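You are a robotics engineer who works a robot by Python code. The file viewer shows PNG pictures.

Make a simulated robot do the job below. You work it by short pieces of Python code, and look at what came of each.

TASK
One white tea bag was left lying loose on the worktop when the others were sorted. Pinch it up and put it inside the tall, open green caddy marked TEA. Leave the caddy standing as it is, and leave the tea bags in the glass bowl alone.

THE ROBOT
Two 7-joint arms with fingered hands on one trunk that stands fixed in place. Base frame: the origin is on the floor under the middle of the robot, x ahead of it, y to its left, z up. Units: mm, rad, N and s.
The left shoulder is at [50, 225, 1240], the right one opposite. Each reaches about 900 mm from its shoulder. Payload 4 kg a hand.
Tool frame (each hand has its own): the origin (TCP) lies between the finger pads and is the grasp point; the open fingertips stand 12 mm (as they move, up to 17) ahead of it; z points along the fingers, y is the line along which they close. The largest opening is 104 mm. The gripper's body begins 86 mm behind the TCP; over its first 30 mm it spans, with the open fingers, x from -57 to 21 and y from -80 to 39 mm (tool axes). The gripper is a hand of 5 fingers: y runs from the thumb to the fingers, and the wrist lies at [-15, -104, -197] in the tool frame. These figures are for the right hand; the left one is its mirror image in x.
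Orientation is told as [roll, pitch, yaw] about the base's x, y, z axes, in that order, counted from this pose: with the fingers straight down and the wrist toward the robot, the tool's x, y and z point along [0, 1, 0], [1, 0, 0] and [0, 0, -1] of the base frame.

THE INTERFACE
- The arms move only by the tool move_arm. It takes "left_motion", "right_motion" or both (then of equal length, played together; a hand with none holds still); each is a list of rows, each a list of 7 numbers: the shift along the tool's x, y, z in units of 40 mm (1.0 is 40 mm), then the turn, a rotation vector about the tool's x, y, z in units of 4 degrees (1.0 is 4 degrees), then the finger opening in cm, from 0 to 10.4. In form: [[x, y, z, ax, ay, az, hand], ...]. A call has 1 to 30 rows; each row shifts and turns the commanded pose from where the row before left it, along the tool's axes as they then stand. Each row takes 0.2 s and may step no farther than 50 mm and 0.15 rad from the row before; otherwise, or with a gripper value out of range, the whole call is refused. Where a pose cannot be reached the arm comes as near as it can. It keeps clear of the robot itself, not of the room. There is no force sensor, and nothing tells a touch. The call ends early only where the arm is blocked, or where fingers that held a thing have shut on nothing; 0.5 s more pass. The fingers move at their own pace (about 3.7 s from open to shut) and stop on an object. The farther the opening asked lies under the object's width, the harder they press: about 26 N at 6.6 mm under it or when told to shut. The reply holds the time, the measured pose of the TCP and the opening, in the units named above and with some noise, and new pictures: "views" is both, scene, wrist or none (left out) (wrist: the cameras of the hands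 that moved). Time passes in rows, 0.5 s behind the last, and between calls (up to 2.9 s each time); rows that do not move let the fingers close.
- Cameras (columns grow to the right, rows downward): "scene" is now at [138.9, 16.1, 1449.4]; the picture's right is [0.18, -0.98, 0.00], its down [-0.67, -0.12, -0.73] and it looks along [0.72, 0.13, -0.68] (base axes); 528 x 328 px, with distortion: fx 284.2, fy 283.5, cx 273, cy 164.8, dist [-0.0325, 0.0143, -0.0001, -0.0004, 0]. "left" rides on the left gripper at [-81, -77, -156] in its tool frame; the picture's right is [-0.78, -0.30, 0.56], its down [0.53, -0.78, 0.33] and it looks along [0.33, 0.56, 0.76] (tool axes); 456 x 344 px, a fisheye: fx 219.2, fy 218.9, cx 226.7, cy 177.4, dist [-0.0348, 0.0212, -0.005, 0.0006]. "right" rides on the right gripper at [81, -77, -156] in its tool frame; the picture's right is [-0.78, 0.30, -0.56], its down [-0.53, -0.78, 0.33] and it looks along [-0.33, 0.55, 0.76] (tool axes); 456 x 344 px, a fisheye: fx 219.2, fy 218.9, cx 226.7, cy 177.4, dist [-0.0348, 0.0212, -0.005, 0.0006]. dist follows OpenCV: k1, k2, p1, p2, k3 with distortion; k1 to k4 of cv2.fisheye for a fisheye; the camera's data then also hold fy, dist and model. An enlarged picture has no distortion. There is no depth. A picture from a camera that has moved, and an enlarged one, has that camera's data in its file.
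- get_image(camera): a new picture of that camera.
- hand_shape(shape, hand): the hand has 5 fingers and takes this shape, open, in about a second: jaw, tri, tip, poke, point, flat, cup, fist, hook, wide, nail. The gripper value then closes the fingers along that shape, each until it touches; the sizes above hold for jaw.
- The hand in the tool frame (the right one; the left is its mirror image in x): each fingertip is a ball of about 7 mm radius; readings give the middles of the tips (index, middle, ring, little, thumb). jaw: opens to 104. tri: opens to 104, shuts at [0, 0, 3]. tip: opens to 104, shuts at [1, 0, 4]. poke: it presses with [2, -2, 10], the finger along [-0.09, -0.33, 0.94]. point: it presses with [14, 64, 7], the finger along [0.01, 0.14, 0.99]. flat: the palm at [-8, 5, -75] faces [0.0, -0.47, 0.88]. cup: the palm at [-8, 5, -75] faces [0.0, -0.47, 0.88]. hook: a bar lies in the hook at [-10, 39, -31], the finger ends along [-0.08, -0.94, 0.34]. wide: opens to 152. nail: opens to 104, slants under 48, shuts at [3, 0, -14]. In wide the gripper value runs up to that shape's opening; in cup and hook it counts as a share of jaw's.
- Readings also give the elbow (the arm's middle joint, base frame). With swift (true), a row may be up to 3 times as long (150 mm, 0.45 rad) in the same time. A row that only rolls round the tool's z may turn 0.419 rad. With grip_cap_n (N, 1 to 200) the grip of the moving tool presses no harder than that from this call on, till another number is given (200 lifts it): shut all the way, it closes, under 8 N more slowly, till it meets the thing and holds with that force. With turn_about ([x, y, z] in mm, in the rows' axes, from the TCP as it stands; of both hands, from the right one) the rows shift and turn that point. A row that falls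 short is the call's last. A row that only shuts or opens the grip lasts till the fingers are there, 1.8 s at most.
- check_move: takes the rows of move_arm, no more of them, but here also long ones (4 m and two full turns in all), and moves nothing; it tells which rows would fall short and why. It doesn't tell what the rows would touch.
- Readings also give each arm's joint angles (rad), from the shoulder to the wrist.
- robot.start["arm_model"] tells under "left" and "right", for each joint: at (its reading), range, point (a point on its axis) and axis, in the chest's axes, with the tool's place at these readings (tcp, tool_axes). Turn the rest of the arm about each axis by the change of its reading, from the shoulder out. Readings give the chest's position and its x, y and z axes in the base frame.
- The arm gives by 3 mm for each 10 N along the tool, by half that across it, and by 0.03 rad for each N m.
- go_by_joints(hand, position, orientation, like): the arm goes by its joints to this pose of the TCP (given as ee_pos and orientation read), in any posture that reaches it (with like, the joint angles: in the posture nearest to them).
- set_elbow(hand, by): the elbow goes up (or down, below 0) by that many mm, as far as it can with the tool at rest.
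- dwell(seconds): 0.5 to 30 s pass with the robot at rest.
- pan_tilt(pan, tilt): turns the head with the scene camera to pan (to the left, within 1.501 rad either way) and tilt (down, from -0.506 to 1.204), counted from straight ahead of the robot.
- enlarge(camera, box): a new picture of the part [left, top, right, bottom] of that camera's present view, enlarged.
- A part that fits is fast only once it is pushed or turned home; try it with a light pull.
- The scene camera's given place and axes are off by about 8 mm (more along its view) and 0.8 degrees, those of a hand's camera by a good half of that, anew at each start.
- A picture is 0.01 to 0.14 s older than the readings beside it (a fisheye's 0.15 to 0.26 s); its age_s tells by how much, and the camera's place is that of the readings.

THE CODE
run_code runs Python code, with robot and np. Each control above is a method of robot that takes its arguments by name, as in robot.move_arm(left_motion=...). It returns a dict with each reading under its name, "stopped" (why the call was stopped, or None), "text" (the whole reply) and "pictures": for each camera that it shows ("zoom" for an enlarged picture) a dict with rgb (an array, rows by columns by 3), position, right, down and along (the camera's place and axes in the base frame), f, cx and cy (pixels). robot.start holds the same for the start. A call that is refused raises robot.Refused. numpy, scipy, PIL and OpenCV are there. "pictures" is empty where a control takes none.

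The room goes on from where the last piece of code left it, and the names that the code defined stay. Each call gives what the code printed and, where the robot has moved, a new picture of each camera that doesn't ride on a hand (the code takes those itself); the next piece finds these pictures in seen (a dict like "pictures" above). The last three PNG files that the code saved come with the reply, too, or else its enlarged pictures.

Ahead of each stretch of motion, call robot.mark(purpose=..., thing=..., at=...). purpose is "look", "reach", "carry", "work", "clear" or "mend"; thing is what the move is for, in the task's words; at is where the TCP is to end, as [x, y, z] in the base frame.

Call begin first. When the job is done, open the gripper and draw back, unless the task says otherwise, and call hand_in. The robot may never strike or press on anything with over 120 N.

Request:
begin()

```text
The code runs in /workdir/runs/start0.
time: 0.0
left_ee_pos: [457.5, 406.2, 1186.9]
left_orientation: [-0.002, -0.001, 0.332]
left_finger_gap: 103.7
left_shape: jaw
left_fingertips: [[-6.9, 58.0, 3.3], [10.4, 59.1, 4.0], [28.0, 60.4, 0.7], [42.7, 57.2, -18.7], [0.4, -58.3, 2.5]]
left_joint angles: [-0.113, 1.819, 0.435, 2.1, 1.417, -1.335, 0.983]
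left_elbow: [80.7, 561.6, 1329.2]
right_ee_pos: [462.5, -0.6, 1310.2]
right_orientation: [0.002, -0.001, 0.331]
right_finger_gap: 103.6
right_shape: jaw
right_fingertips: [[5.6, 58.1, 3.0], [-10.9, 58.8, 3.6], [-28.2, 59.2, -0.2], [-43.5, 57.2, -19.4], [-0.3, -59.2, 2.7]]
right_joint angles: [2.044, 0.442, -1.297, 1.812, 1.534, -1.614, 1.084]
right_elbow: [334.0, -355.7, 1393.4]
chest position: [0.4, -0.3, 1241.2]
chest axes: [[1.0, 0.0, 0.0], [0.0, 1.0, 0.0], [0.0, 0.0, 1.0]]
head pan, tilt: [0.18, 0.754]
at 0 s; pictures: scene
```

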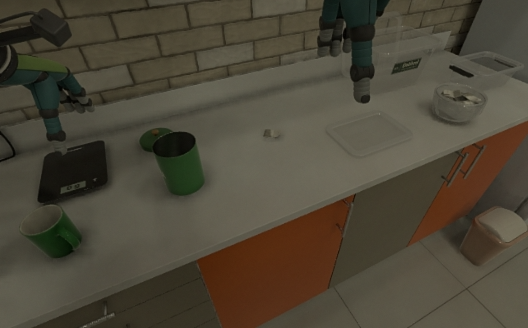

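```python
from PIL import Image
s=robot.start
print(s.keys())
p=s['pictures']['scene']; print({k:v for k,v in p.items() if k!='rgb'})
print(s['arm_model'])
Image.fromarray(p['rgb']).resize((1584,984),Image.LANCZOS).save('a.png')
z1=robot.enlarge(camera='scene',box=[241,112,301,156])
z2=robot.enlarge(camera='scene',box=[120,110,240,205])
for i,z in enumerate([z1,z2]):
    q=z['pictures']['zoom']; print({k:v for k,v in q.items() if k!='rgb'}, q['rgb'].shape)
    Image.fromarray(q['rgb']).save(f'z{i}.png')
```

```text
dict_keys(['stopped', 'text', 'time', 'left_ee_pos', 'left_orientation', 'left_finger_gap', 'left_shape', 'left_fingertips', 'left_joint angles', 'left_elbow', 'right_ee_pos', 'right_orientation', 'right_finger_gap', 'right_shape', 'right_fingertips', 'right_joint angles', 'right_elbow', 'chest position', 'chest axes', 'head pan, tilt', 'pictures', 'arm_model'])
{'position': array([ 138.9,   16.1, 1449.4]), 'right': array([ 0.178, -0.984,  0.   ]), 'down': array([-0.6737, -0.1219, -0.7288]), 'along': array([ 0.7172,  0.1297, -0.6847]), 'f': 284.2, 'cx': 273.0, 'cy': 164.8, 'fy': 283.5, 'dist': array([-0.0325,  0.0143, -0.0001, -0.0004,  0.    ]), 'model': 'radial', 'age_s': 0.05}
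{'left': {'at': [-0.11327, 1.81828, 0.43459, 2.1005, 1.41633, -1.33518, 0.98262], 'range': [[-1.15192, 2.96706], [-0.40143, 2.56563], [-2.56563, 2.56563], [0.03491, 2.51327], [-2.86234, 2.86234], [-2.00713, 2.00713], [-3.00197, 3.00197]], 'point': [[50.0, 155.0, 0.0], [50.0, 225.0, 0.0], [52.9, 326.8, 25.6], [78.6, 562.3, 91.3], [173.5, 516.8, 113.2], [353.9, 386.9, 144.3], [385.2, 397.7, 100.4]], 'axis': [[0.0, -1.0, 0.0], [0.9936, 0.0, -0.113], [-0.0277, -0.9695, -0.2434], [0.319, 0.2222, -0.9213], [-0.8036, 0.5789, -0.1386], [-0.4474, -0.741, -0.5007], [-0.5692, -0.1958, 0.7985]], 'slides': [False, False, False, False, False, False, False], 'tcp': [457.6, 406.7, -52.9], 'tool_axes': [[-0.3256, 0.9455, -0.0003], [0.9455, 0.3256, 0.0002], [0.0003, -0.0002, -1.0]]}, 'right': {'at': [2.04378, 0.44087, -1.29713, 1.81095, 1.53502, -1.61426, 1.08315], 'range': [[-1.15192, 2.96706], [-0.40143, 2.56563], [-2.56563, 2.56563], [0.03491, 2.51327], [-2.86234, 2.86234], [-2.00713, 2.00713], [-3.00197, 3.00197]], 'point': [[50.0, -155.0, 0.0], [50.0, -225.0, 0.0], [134.5, -269.8, 43.3], [336.6, -357.0, 152.7], [358.1, -261.1, 196.3], [368.0, -48.5, 267.5], [399.3, -37.8, 223.6]], 'axis': [[0.0, -1.0, 0.0], [0.4555, 0.0, -0.8902], [0.8051, -0.4268, 0.412], [-0.5413, -0.2444, 0.8045], [0.0441, 0.9472, 0.3175], [0.8198, -0.216, 0.5304], [0.5685, 0.1955, -0.7991]], 'slides': [False, False, False, False, False, False, False], 'tcp': [461.7, -0.3, 70.2], 'tool_axes': [[-0.3233, 0.9463, 0.0015], [0.9463, 0.3233, -0.0008], [-0.0012, 0.0012, -1.0]]}}
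{'position': array([ 138.9,   16.1, 1449.4]), 'right': array([ 0.178, -0.984,  0.   ]), 'down': array([-0.6737, -0.1219, -0.7288]), 'along': array([ 0.7172,  0.1297, -0.6847]), 'f': 2109.9, 'cx': 278.7, 'cy': 393.7, 'age_s': 0.05} (328, 528, 3)
{'position': array([ 138.9,   16.1, 1449.4]), 'right': array([ 0.178, -0.984,  0.   ]), 'down': array([-0.6737, -0.1219, -0.7288]), 'along': array([ 0.7172,  0.1297, -0.6847]), 'f': 971.2, 'cx': 584.0, 'cy': 189.3, 'age_s': 0.05} (328, 528, 3)
at 0 s; pictures: a.png, z0.png, z1.png
```

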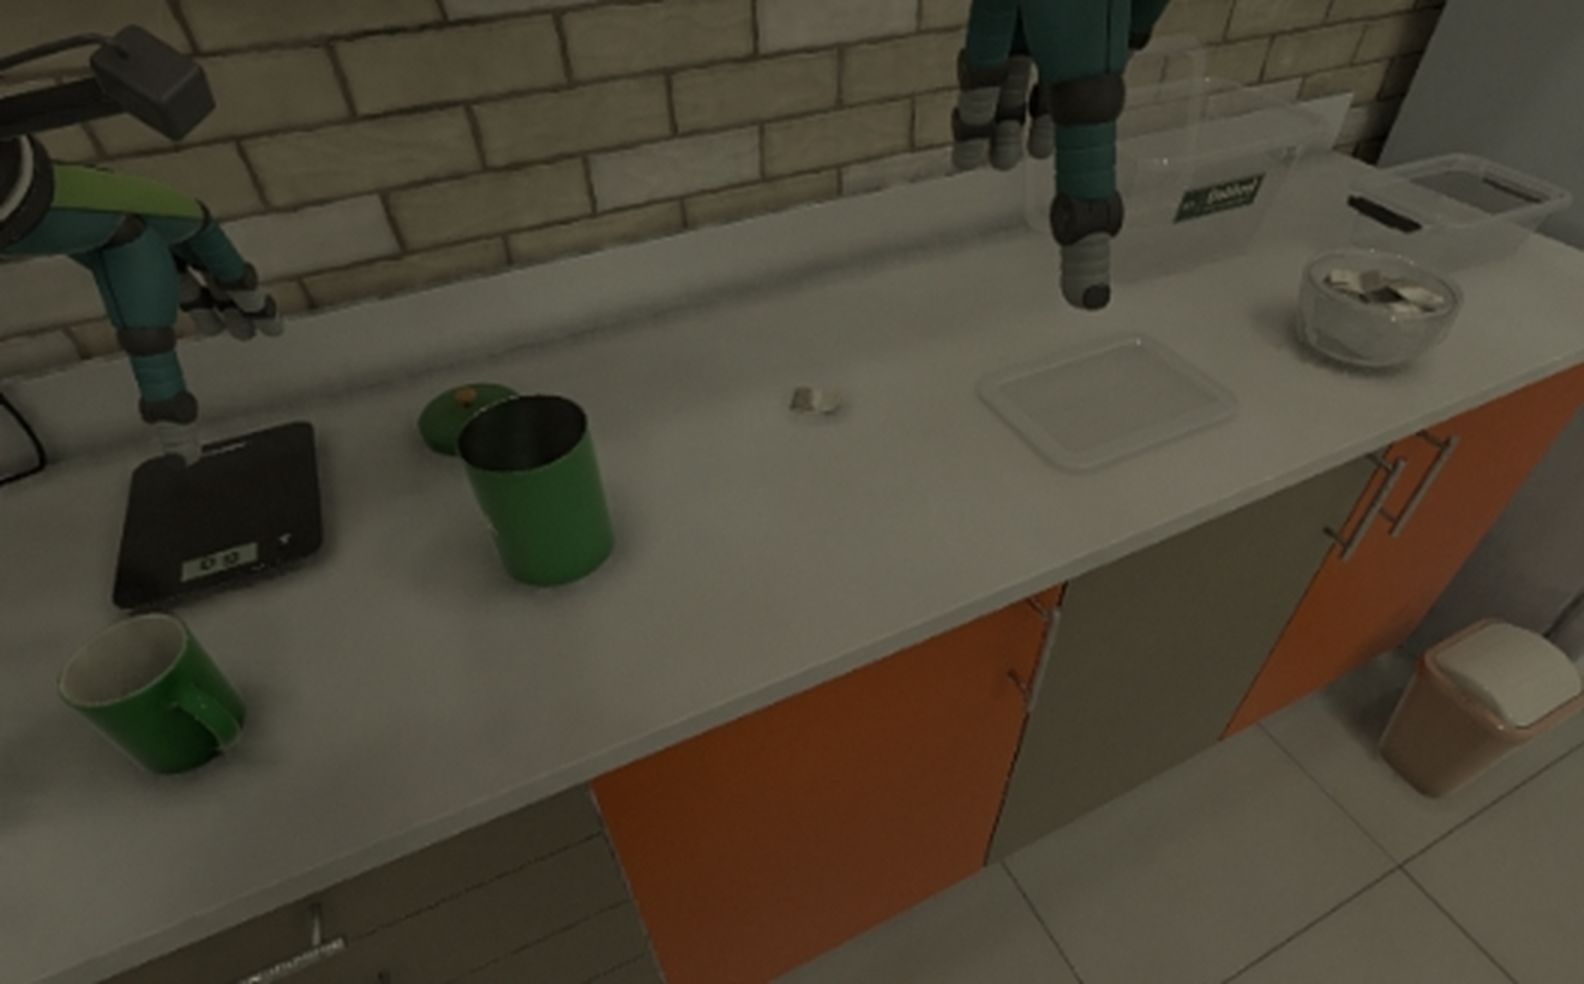

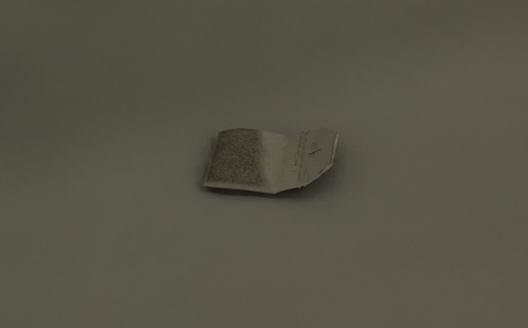

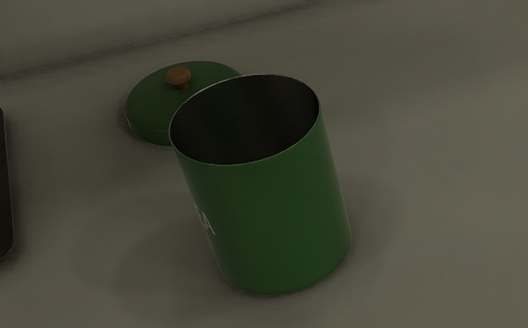

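```python
import cv2
def info(q): return {k:(np.round(v,4).tolist() if hasattr(v,'shape') else v) for k,v in q.items() if k!='rgb'}
def save(q,name,sc=2,gain=1.6):
    im=np.clip(q['rgb'].astype(float)*gain,0,255).astype(np.uint8)
    Image.fromarray(im).resize((int(im.shape[1]*sc),int(im.shape[0]*sc)),Image.BICUBIC).save(name)
L0=robot.get_image(camera='left')['pictures']['left']; R0=robot.get_image(camera='right')['pictures']['right']
print(info(L0));print(info(R0))
save(L0,'L.png',2.5);save(R0,'R.png',2.5)
```

```text
{'position': [410.8, 304.3, 1342.3], 'right': [-0.0277, -0.8302, -0.5567], 'down': [-0.9091, 0.2524, -0.3312], 'along': [0.4155, 0.497, -0.7618], 'f': 219.2, 'cx': 226.7, 'cy': 177.4, 'fy': 218.9, 'dist': [-0.0348, 0.0212, -0.005, 0.0006], 'model': 'fisheye', 'age_s': 0.18}
{'position': [363.0, 52.1, 1464.7], 'right': [0.5315, -0.6394, 0.5556], 'down': [-0.5632, -0.7566, -0.3321], 'along': [0.6327, -0.1364, -0.7623], 'f': 219.2, 'cx': 226.7, 'cy': 177.4, 'fy': 218.9, 'dist': [-0.0348, 0.0212, -0.005, 0.0006], 'model': 'fisheye', 'age_s': 0.187}
at 0 s; pictures: L.png, R.png
```

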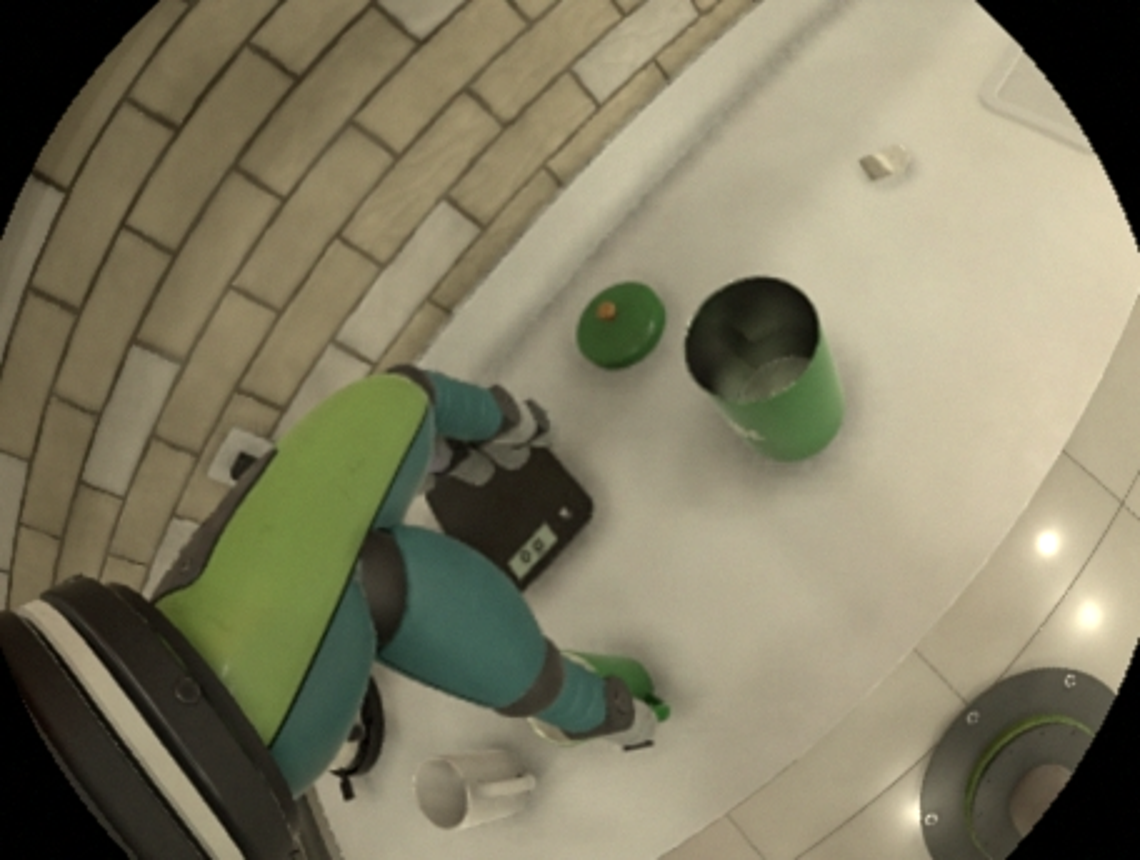

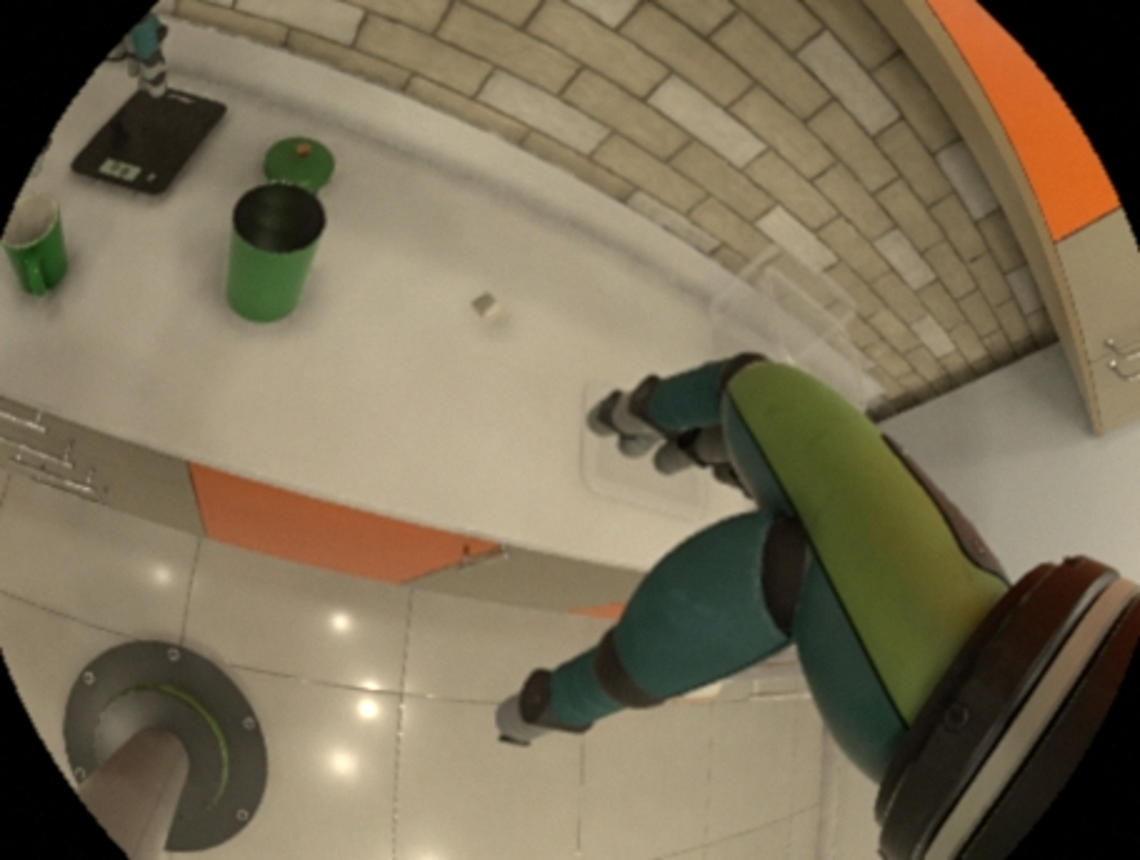

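```python
def zoom(cam,c,w,name=None,sc=2,gain=1.8):
    h=w*(328/528 if cam=='scene' else 344/456)
    q=robot.enlarge(camera=cam,box=[int(round(c[0]-w/2)),int(round(c[1]-h/2)),int(round(c[0]+w/2)),int(round(c[1]+h/2))])['pictures']['zoom']
    if name: save(q,name,sc,gain)
    return q
zs=zoom('scene',(271,134),44,'zs.png',gain=2.2)
zl=zoom('left',(354,65),44,'zl.png',gain=1.6)
zr=zoom('right',(195,123),44,'zr.png',gain=1.6)
for q in (zs,zl,zr): print(info(q),q['rgb'].shape)
```

```text
{'position': [138.9, 16.1, 1449.4], 'right': [0.178, -0.984, 0.0], 'down': [-0.6737, -0.1219, -0.7288], 'along': [0.7172, 0.1297, -0.6847], 'f': 3317.4, 'cx': 287.2, 'cy': 525.2, 'age_s': 0.05} (328, 528, 3)
{'position': [410.8, 304.3, 1342.3], 'right': [-0.0277, -0.8302, -0.5567], 'down': [-0.9091, 0.2524, -0.3312], 'along': [0.4155, 0.497, -0.7618], 'f': 1095.5, 'cx': -625.1, 'cy': 980.1, 'age_s': 0.18} (456, 456, 3)
{'position': [363.0, 52.1, 1464.7], 'right': [0.5315, -0.6394, 0.5556], 'down': [-0.5632, -0.7566, -0.3321], 'along': [0.6327, -0.1364, -0.7623], 'f': 1701.1, 'cx': 487.6, 'cy': 670.5, 'age_s': 0.187} (456, 456, 3)
at 0 s; pictures: zs.png, zl.png, zr.png
```

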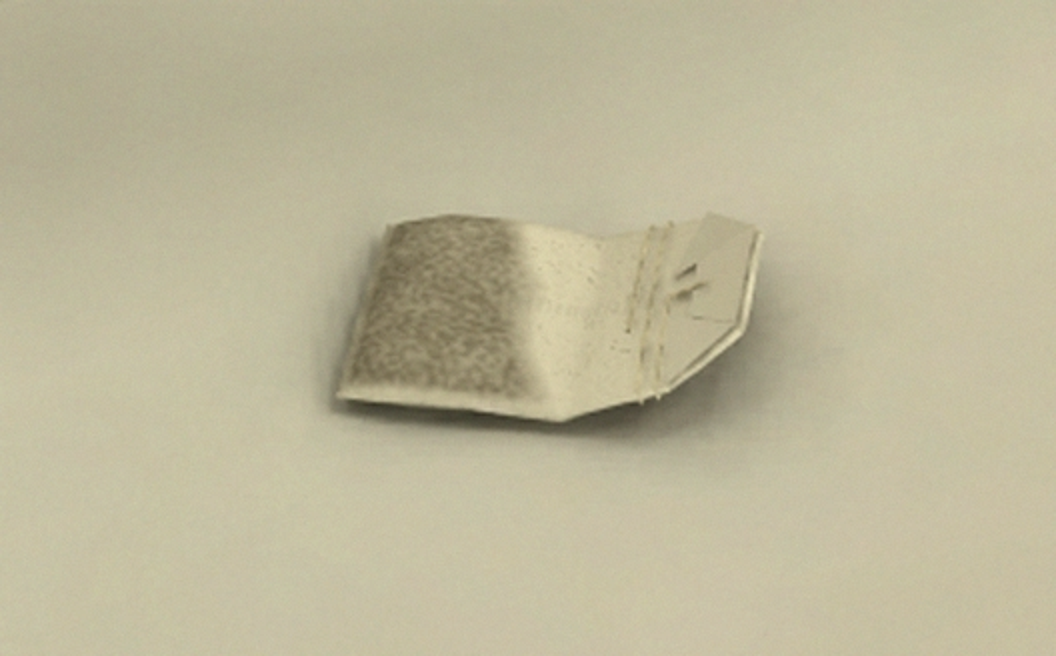

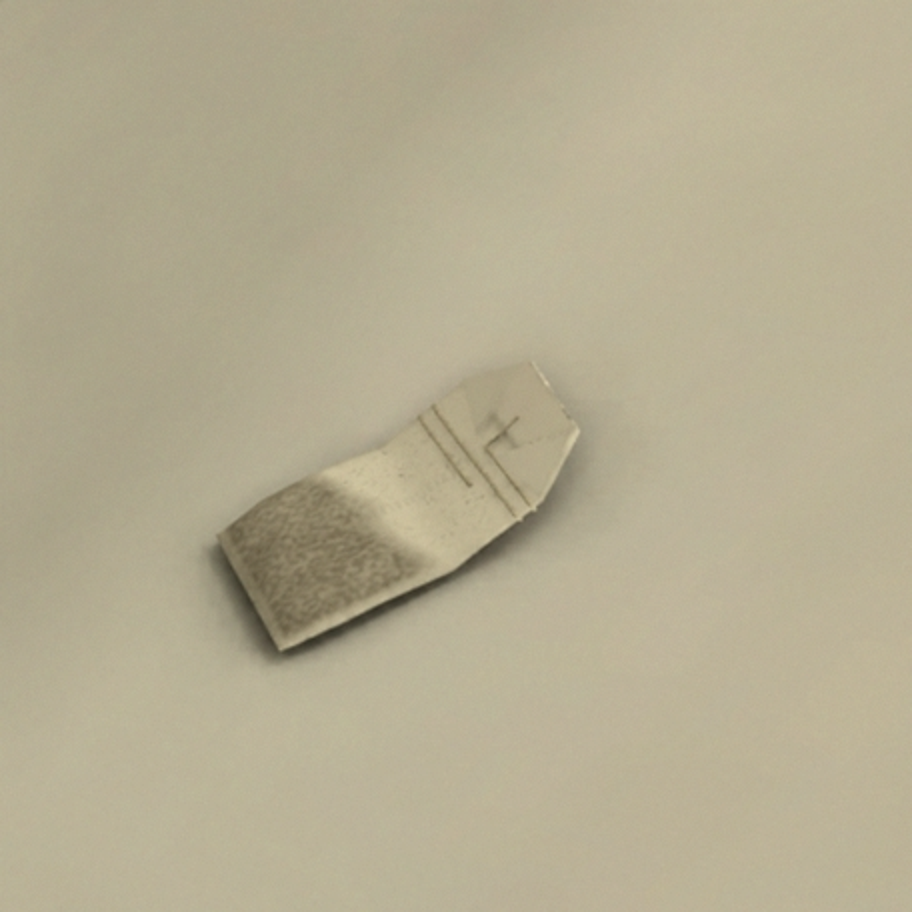

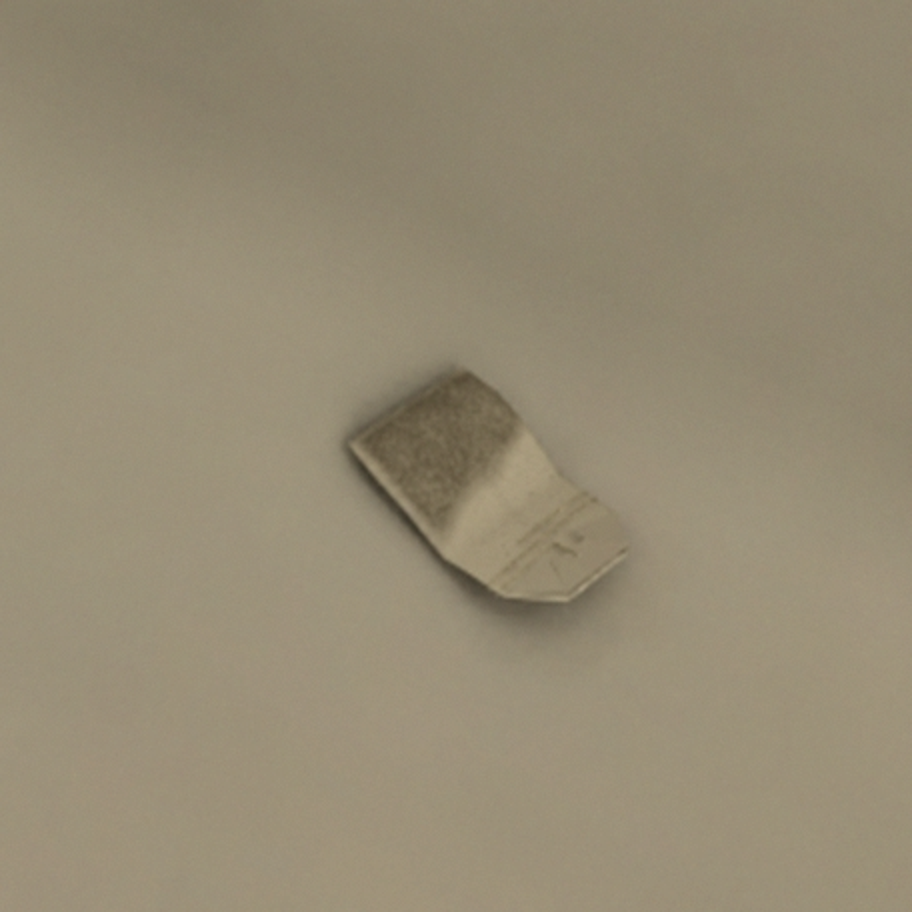

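```python
def ray(q,uv):
    u,v=uv
    if 'dist' in q:
        K=np.array([[q['f'],0,q['cx']],[0,q['fy'],q['cy']],[0,0,1.]])
        pt=np.array([[[u,v]]],float)
        x,y=(cv2.fisheye.undistortPoints(pt,K,np.array(q['dist'])) if q['model']=='fisheye' else cv2.undistortPoints(pt,K,np.array(q['dist'])))[0,0]
    else: x,y=(u-q['cx'])/q['f'],(v-q['cy'])/q['f']
    d=np.array(q['along'])+x*np.array(q['right'])+y*np.array(q['down'])
    return np.array(q['position'],float),d/np.linalg.norm(d)
def proj(q,P):
    d=np.array(P,float)-q['position']; c=np.array([d@q['right'],d@q['down'],d@q['along']])
    if 'dist' in q:
        K=np.array([[q['f'],0,q['cx']],[0,q['fy'],q['cy']],[0,0,1.]])
        if q['model']=='fisheye': return cv2.fisheye.projectPoints(c.reshape(1,1,3),np.zeros(3),np.zeros(3),K,np.array(q['dist']))[0].ravel()
        return cv2.projectPoints(c.reshape(1,3),np.zeros(3),np.zeros(3),K,np.array(q['dist']))[0].ravel()
    return np.array([q['cx']+q['f']*c[0]/c[2],q['cy']+q['f']*c[1]/c[2]])
def tri(rays):
    A=np.zeros((3,3));b=np.zeros(3)
    for o,d in rays:
        M=np.eye(3)-np.outer(d,d);A+=M;b+=M@o
    P=np.linalg.solve(A,b)
    return P,[round(float(np.linalg.norm(np.cross(P-o,d))),1) for o,d in rays]
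def onz(r,z): o,d=r; return o+d*(z-o[2])/d[2]
np.set_printoptions(precision=1,suppress=True)
pts={'nearL':[(337,398),(281,652),(347,443)],'farL':[(388,226),(218,537),(464,368)],'tipnear':[(743,333),(580,431),(567,602)],'tipfar':[(763,232),(533,362),(629,549)],'nearMid':[(563,420),(447,574),(447,561)],'string':[(660,398),(535,510),(499,596)]}
for k,v in pts.items():
    rs=[ray(q,(a/2-.25,b/2-.25)) for q,(a,b) in zip((zs,zl,zr),v)]
    print(k,tri(rs),tri(rs[1:]),tri(rs[:2]))
cs=zoom('scene',(177,160),130,'zs.png',gain=2.2)
cl=zoom('left',(305,147),110,'zl.png',gain=1.6)
cr=zoom('right',(110,95),100,'zr.png',gain=1.6)
```

```text
nearL (array([885.8, 188.1, 863.3]), [3.2, 2.6, 5.8]) (array([878.3, 189.2, 873. ]), [3.6, 3.6]) (array([885.6, 186.1, 860.5]), [0.1, 0.1])
farL (array([929.4, 189.1, 862.4]), [3.1, 2.7, 5.8]) (array([922. , 190.1, 871.5]), [3.8, 3.8]) (array([928.7, 187.3, 860. ]), [0.1, 0.1])
tipnear (array([896.5, 130.2, 874.4]), [2.8, 2.6, 5.3]) (array([890.2, 131.9, 882.4]), [3.5, 3.5]) (array([895.6, 128.4, 872.4]), [0.0, 0.0])
tipfar (array([921. , 131.4, 875.1]), [3.3, 2.7, 5.9]) (array([913.5, 133.3, 884.2]), [3.7, 3.7]) (array([920.3, 129.4, 872.6]), [0.2, 0.2])
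nearMid (array([889.4, 155.3, 860.2]), [2.5, 2.7, 5.1]) (array([883.4, 156.6, 867.8]), [3.5, 3.5]) (array([888.6, 153.6, 858.2]), [0.4, 0.4])
string (array([886.8, 140.7, 868.7]), [2.9, 2.6, 5.4]) (array([880.3, 142.3, 877.1]), [3.5, 3.5]) (array([886.1, 138.8, 866.5]), [0.0, 0.0])
at 0 s; pictures: zs.png, zl.png, zr.png
```

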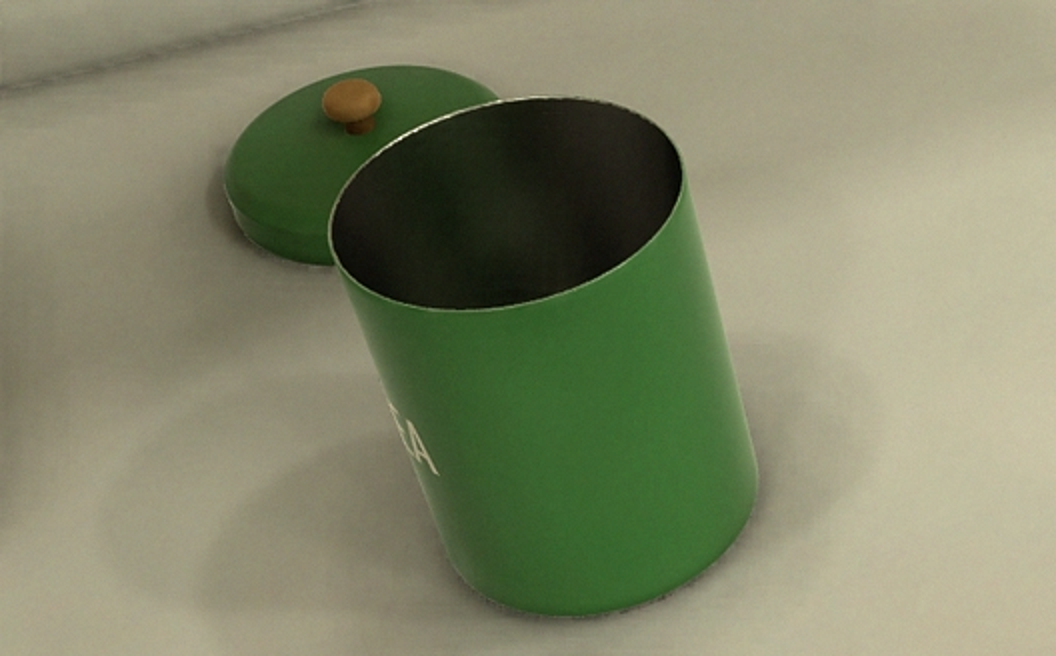

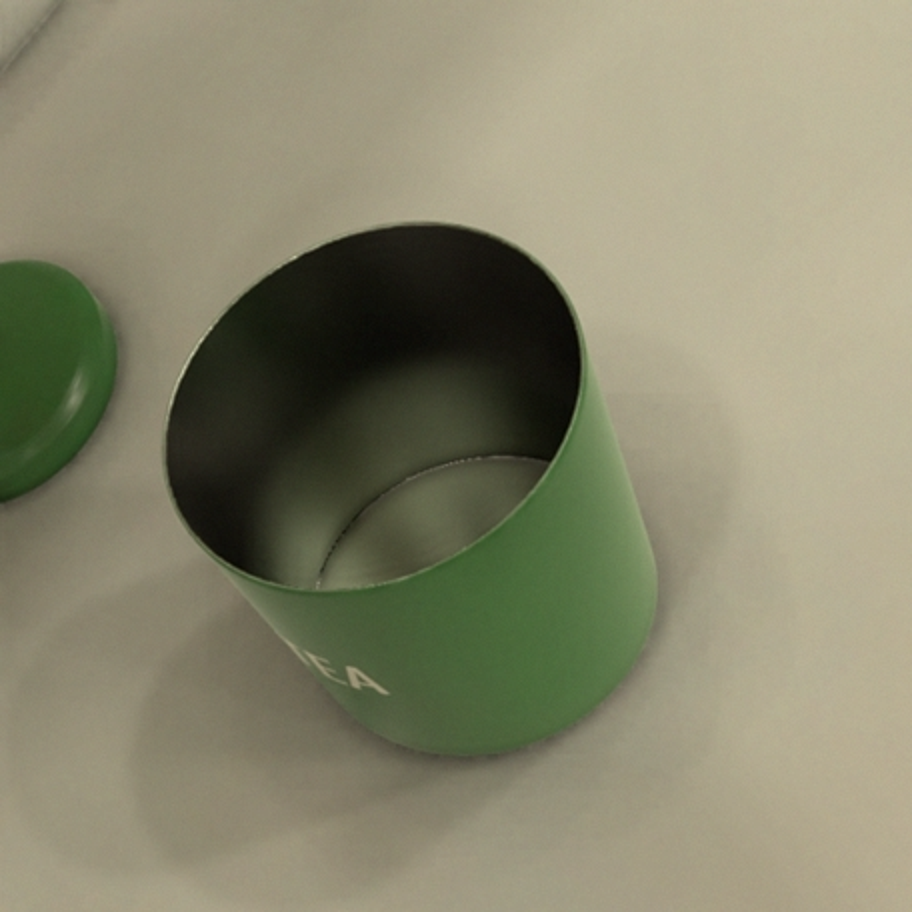

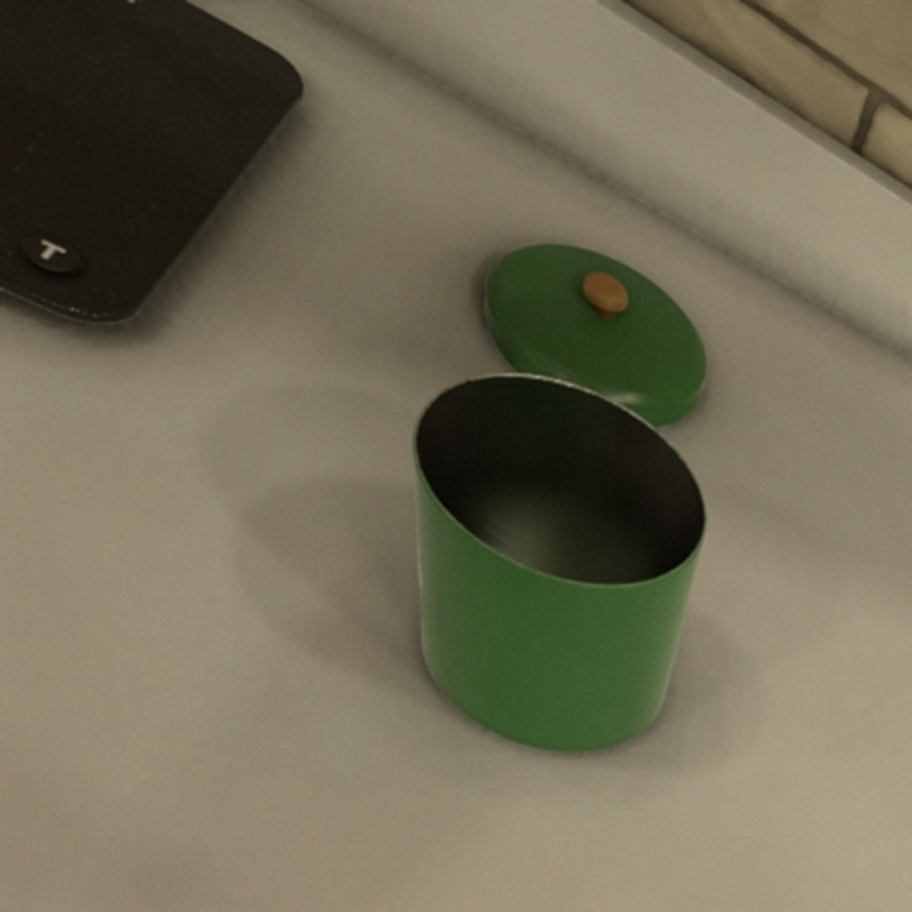

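```python
from scipy.optimize import least_squares
from scipy.spatial.transform import Rotation as Ro
rim={'s':[(328,235),(345,185),(400,137),(480,106),(560,97),(640,112),(683,172),(660,230),(580,286),(460,310),(380,297)],
'l':[(164,450),(180,375),(230,305),(300,255),(420,222),(520,250),(575,310),(584,370),(552,465),(480,540),(380,585),(320,591),(230,566),(180,515)],
'r':[(415,445),(435,398),(510,374),(600,397),(670,445),(706,515),(685,565),(620,586),(540,573),(460,525)]}
cams={'s':cs,'l':cl,'r':cr}
def res(x,ks):
    o=[]
    for k in ks:
        for a,b in rim[k]:
            P=onz(ray(cams[k],(a/2-.25,b/2-.25)),x[2]); o.append(np.hypot(*(P[:2]-x[:2]))-x[3])
    return o
for ks in ('slr','sl','lr','sr'):
    r=least_squares(res,[700,350,1000,55],args=(ks,)); print(ks,r.x,np.std(r.fun))
base={'s':[(470,585),(520,610),(580,616),(660,597),(730,545),(757,495)],'l':[(380,733),(470,755),(560,733),(630,670),(657,600)],'r':[(430,675),(490,728),(570,750),(640,735),(665,700)]}
def res2(x,ks):
    o=[]
    for k in ks:
        for a,b in base[k]:
            P=onz(ray(cams[k],(a/2-.25,b/2-.25)),x[2]); o.append(np.hypot(*(P[:2]-x[:2]))-x[3])
    return o
for ks in ('slr','sl','lr'):
    r=least_squares(res2,[700,350,860,55],args=(ks,)); print('base',ks,r.x,np.std(r.fun))
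S0=robot.start['pictures']['scene']
for uv in [(0,975),(590,760),(1060,565),(1580,345),(330,390),(1000,230)]:
    print(uv,onz(ray(S0,(uv[0]/3,uv[1]/3)),858))
```

```text
slr [ 642.4  363.2 1000.    54.2] 3.46781899994614
sl [640.7 361.2 999.7  54.1] 1.3488155323507922
lr [ 635.6  360.4 1011.2   53.1] 2.9248829445515523
sr [656.6 374.1 986.   55.4] 2.7942156611128572
base slr [641.4 362.1 865.5  54.8] 3.5119192657387552
base sl [640.2 360.1 866.7  55.9] 1.3390813651263784
base lr [634.6 359.2 892.6  57.7] 2.5093632911858794
(0, 975) [222.3 563.1 858. ]
(590, 760) [435.2 247.2 858. ]
(1060, 565) [ 703.5 -110.4  858. ]
(1580, 345) [1205.2 -776.8  858. ]
(330, 390) [833.  726.7 858. ]
(1000, 230) [1388.   -38.4  858. ]
at 0 s; pictures: none, as the robot has not moved
```

```python
import time
t0=time.time()
def tiles(cam,boxes):
    out=[]
    for b in boxes:
        try: out.append(robot.enlarge(camera=cam,box=[int(v) for v in b])['pictures']['zoom'])
        except robot.Refused as e: print(cam,b,e)
    return out
TS=tiles('scene',[(x,y,x+176,y+110) for x in (0,117,235,352) for y in (0,73,146,218)])
fb=[(x,y,x+100,y+100) for x in (10,94,178,262,346) for y in (0,81,163,244)]
TL=tiles('left',fb);TR=tiles('right',fb)
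print(time.time()-t0)
def ortho(T,O,ex,ey,w,h,res):
    u,v=np.meshgrid(np.arange(w)*res,np.arange(h)*res)
    P=np.array(O)+u[...,None]*np.array(ex)+v[...,None]*np.array(ey)
    out=np.zeros((h,w,3),np.float32);best=np.zeros((h,w))
    for q in T:
        d=P-q['position'];z=d@q['along']
        X=q['cx']+q['f']*(d@q['right'])/z;Y=q['cy']+q['f']*(d@q['down'])/z
        H,W=q['rgb'].shape[:2]
        sc=np.minimum(np.minimum(X,W-1-X),np.minimum(Y,H-1-Y))*(z>0)
        m=sc>best
        if m.any():
            im=cv2.remap(q['rgb'],X.astype(np.float32),Y.astype(np.float32),cv2.INTER_LINEAR)
            out[m]=im[m];best[m]=sc[m]
    return out
e1=np.array([0.58,-0.815,0]);e1/=np.linalg.norm(e1);n1=np.array([-e1[1],e1[0],0])
O=np.array([435,247,860.])-e1*800+n1*700
for T,n in ((TS,'a'),(TL,'b'),(TR,'c')):
    im=ortho(T,O,e1,-n1,1400,550,1.5)
    Image.fromarray(np.clip(im*1.8,0,255).astype(np.uint8)).save(n+'.png')
```

```text
30.750457048416138
at 0 s; pictures: a.png, b.png, c.png
```

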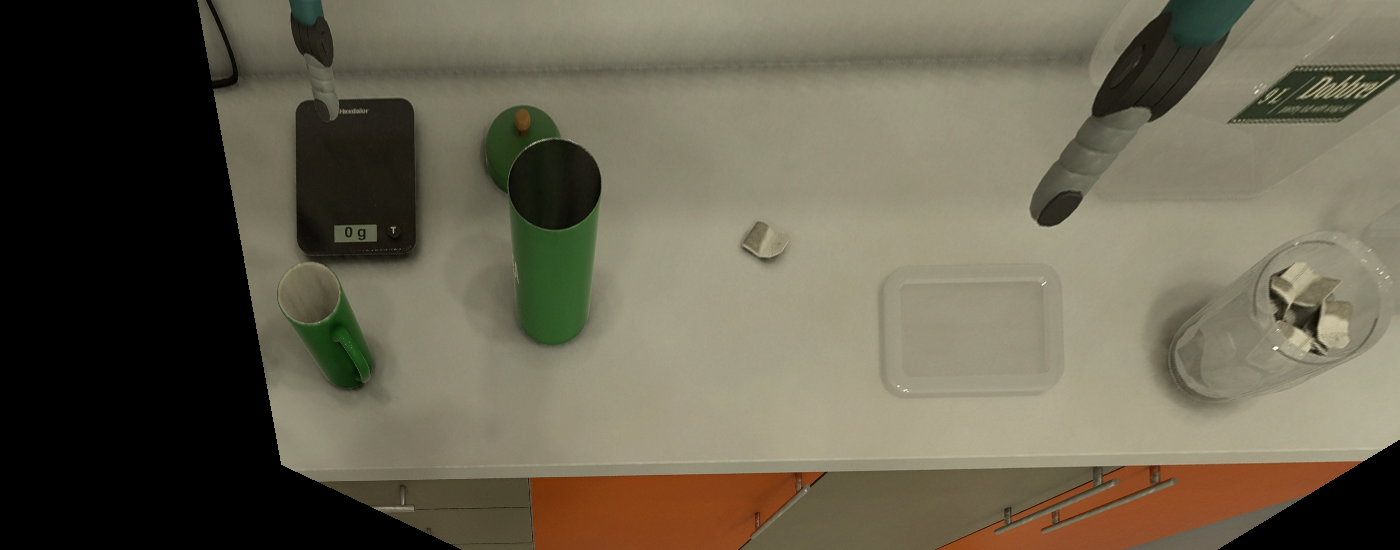

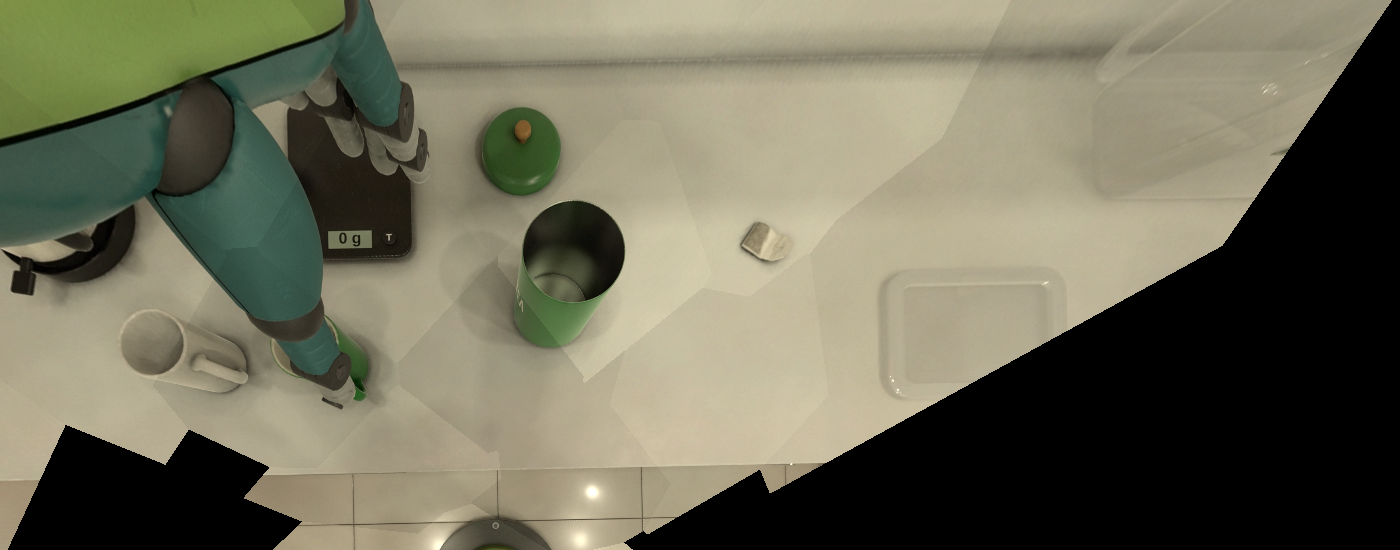

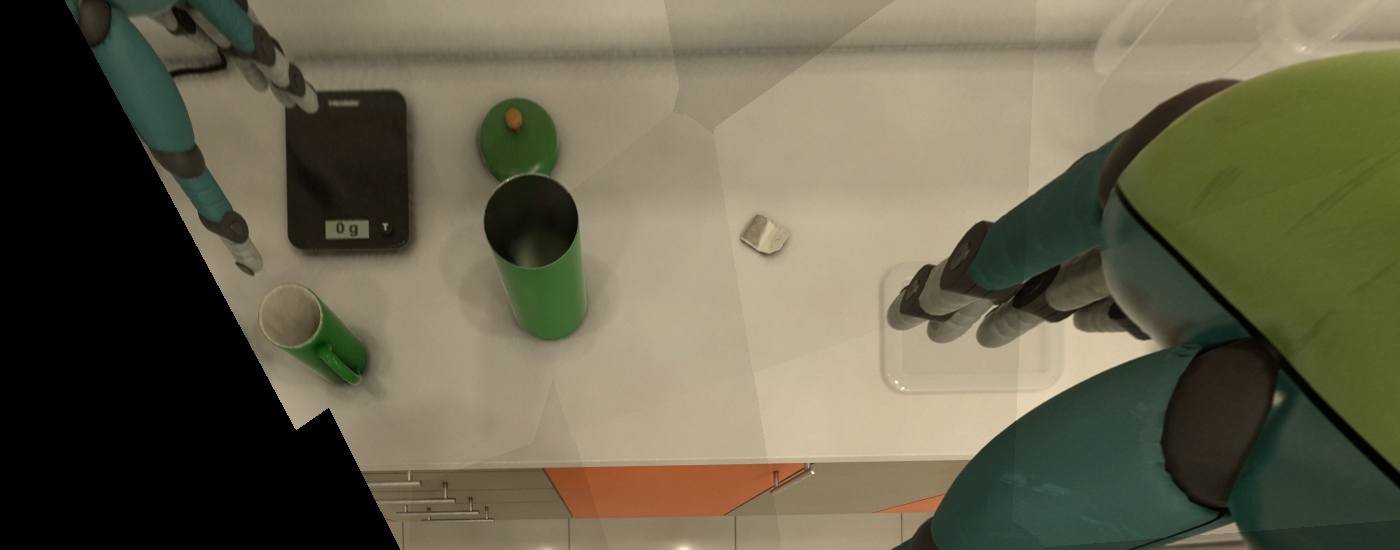

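```python
a=np.arctan2(e1[1],e1[0])+np.radians(1.1); print(np.degrees(a))
Oc,e1c,n1c=O.copy(),e1.copy(),n1.copy()
e2=np.array([np.cos(a),np.sin(a),0]);n2=np.array([-e2[1],e2[0],0])
Pw=Oc+e1c*700*1.5-n1c*55*1.5+n2*15
print(Pw)
Ow=Pw-e2*1000;Ow[2]=1500
W={}
for T,n in ((TS,'a'),(TL,'b'),(TR,'c')):
    im=ortho(T,Ow,e2,[0,0,-1],1400,450,1.5);W[n]=im
    Image.fromarray(np.clip(im*1.8,0,255).astype(np.uint8)).save(n+'.png')
```

```text
-53.46219853832063
[1095.1  410.3  860. ]
at 0 s; pictures: a.png, b.png, c.png
```

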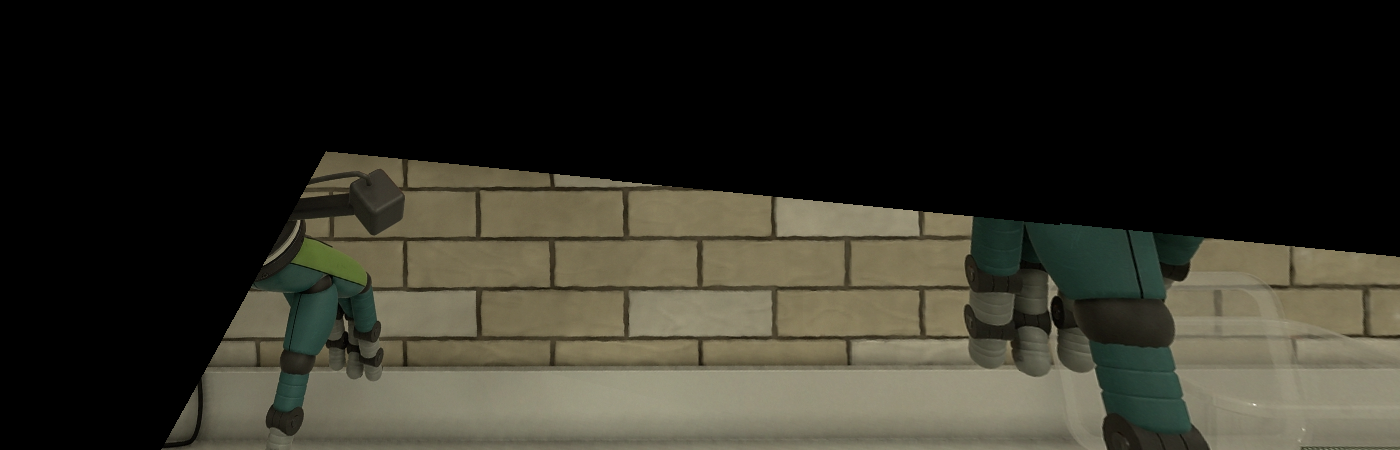

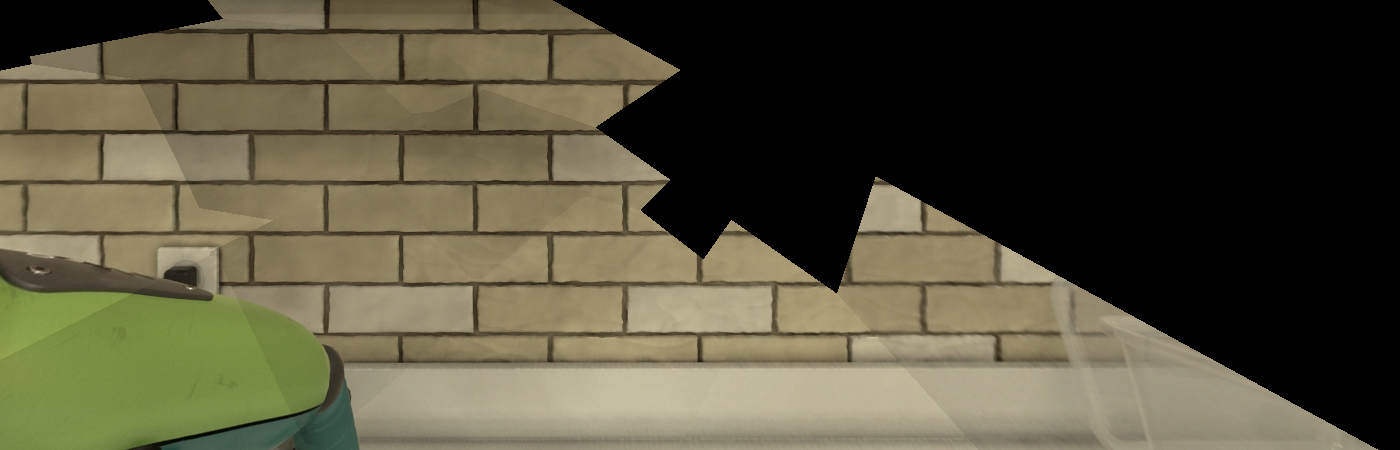

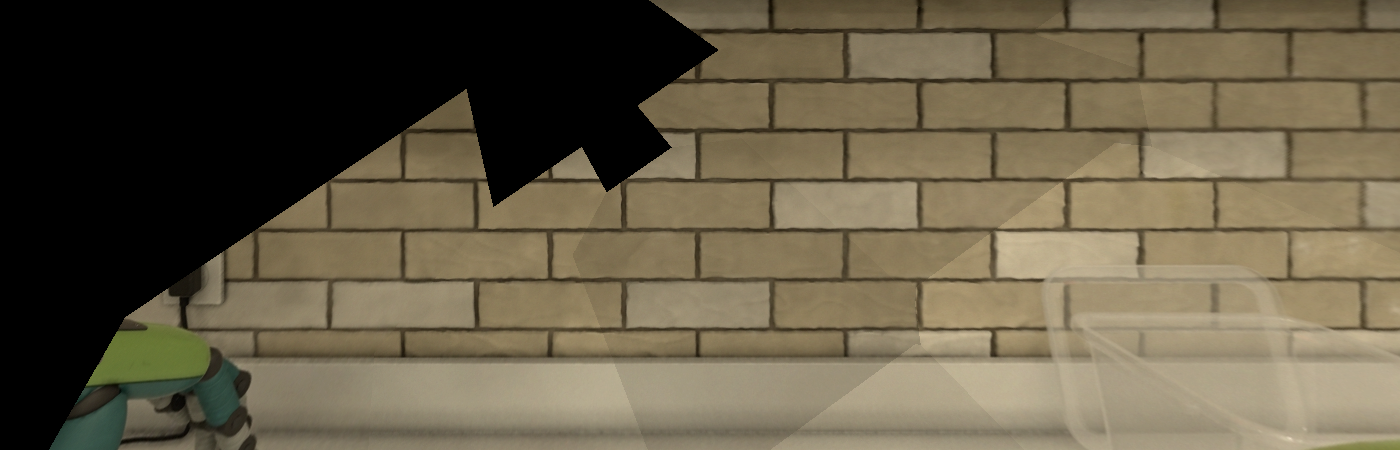

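```python
Of=np.zeros(3)-e2*900+n2*900
F={}
for T,n in ((TS,'a'),(TL,'b'),(TR,'c')):
    im=ortho(T,Of,e2,-n2,1300,650,2);F[n]=im
    Image.fromarray(np.clip(im*1.8,0,255).astype(np.uint8)).save(n+'f.png')
```

```text
at 0 s; pictures: af.png, bf.png, cf.png
```

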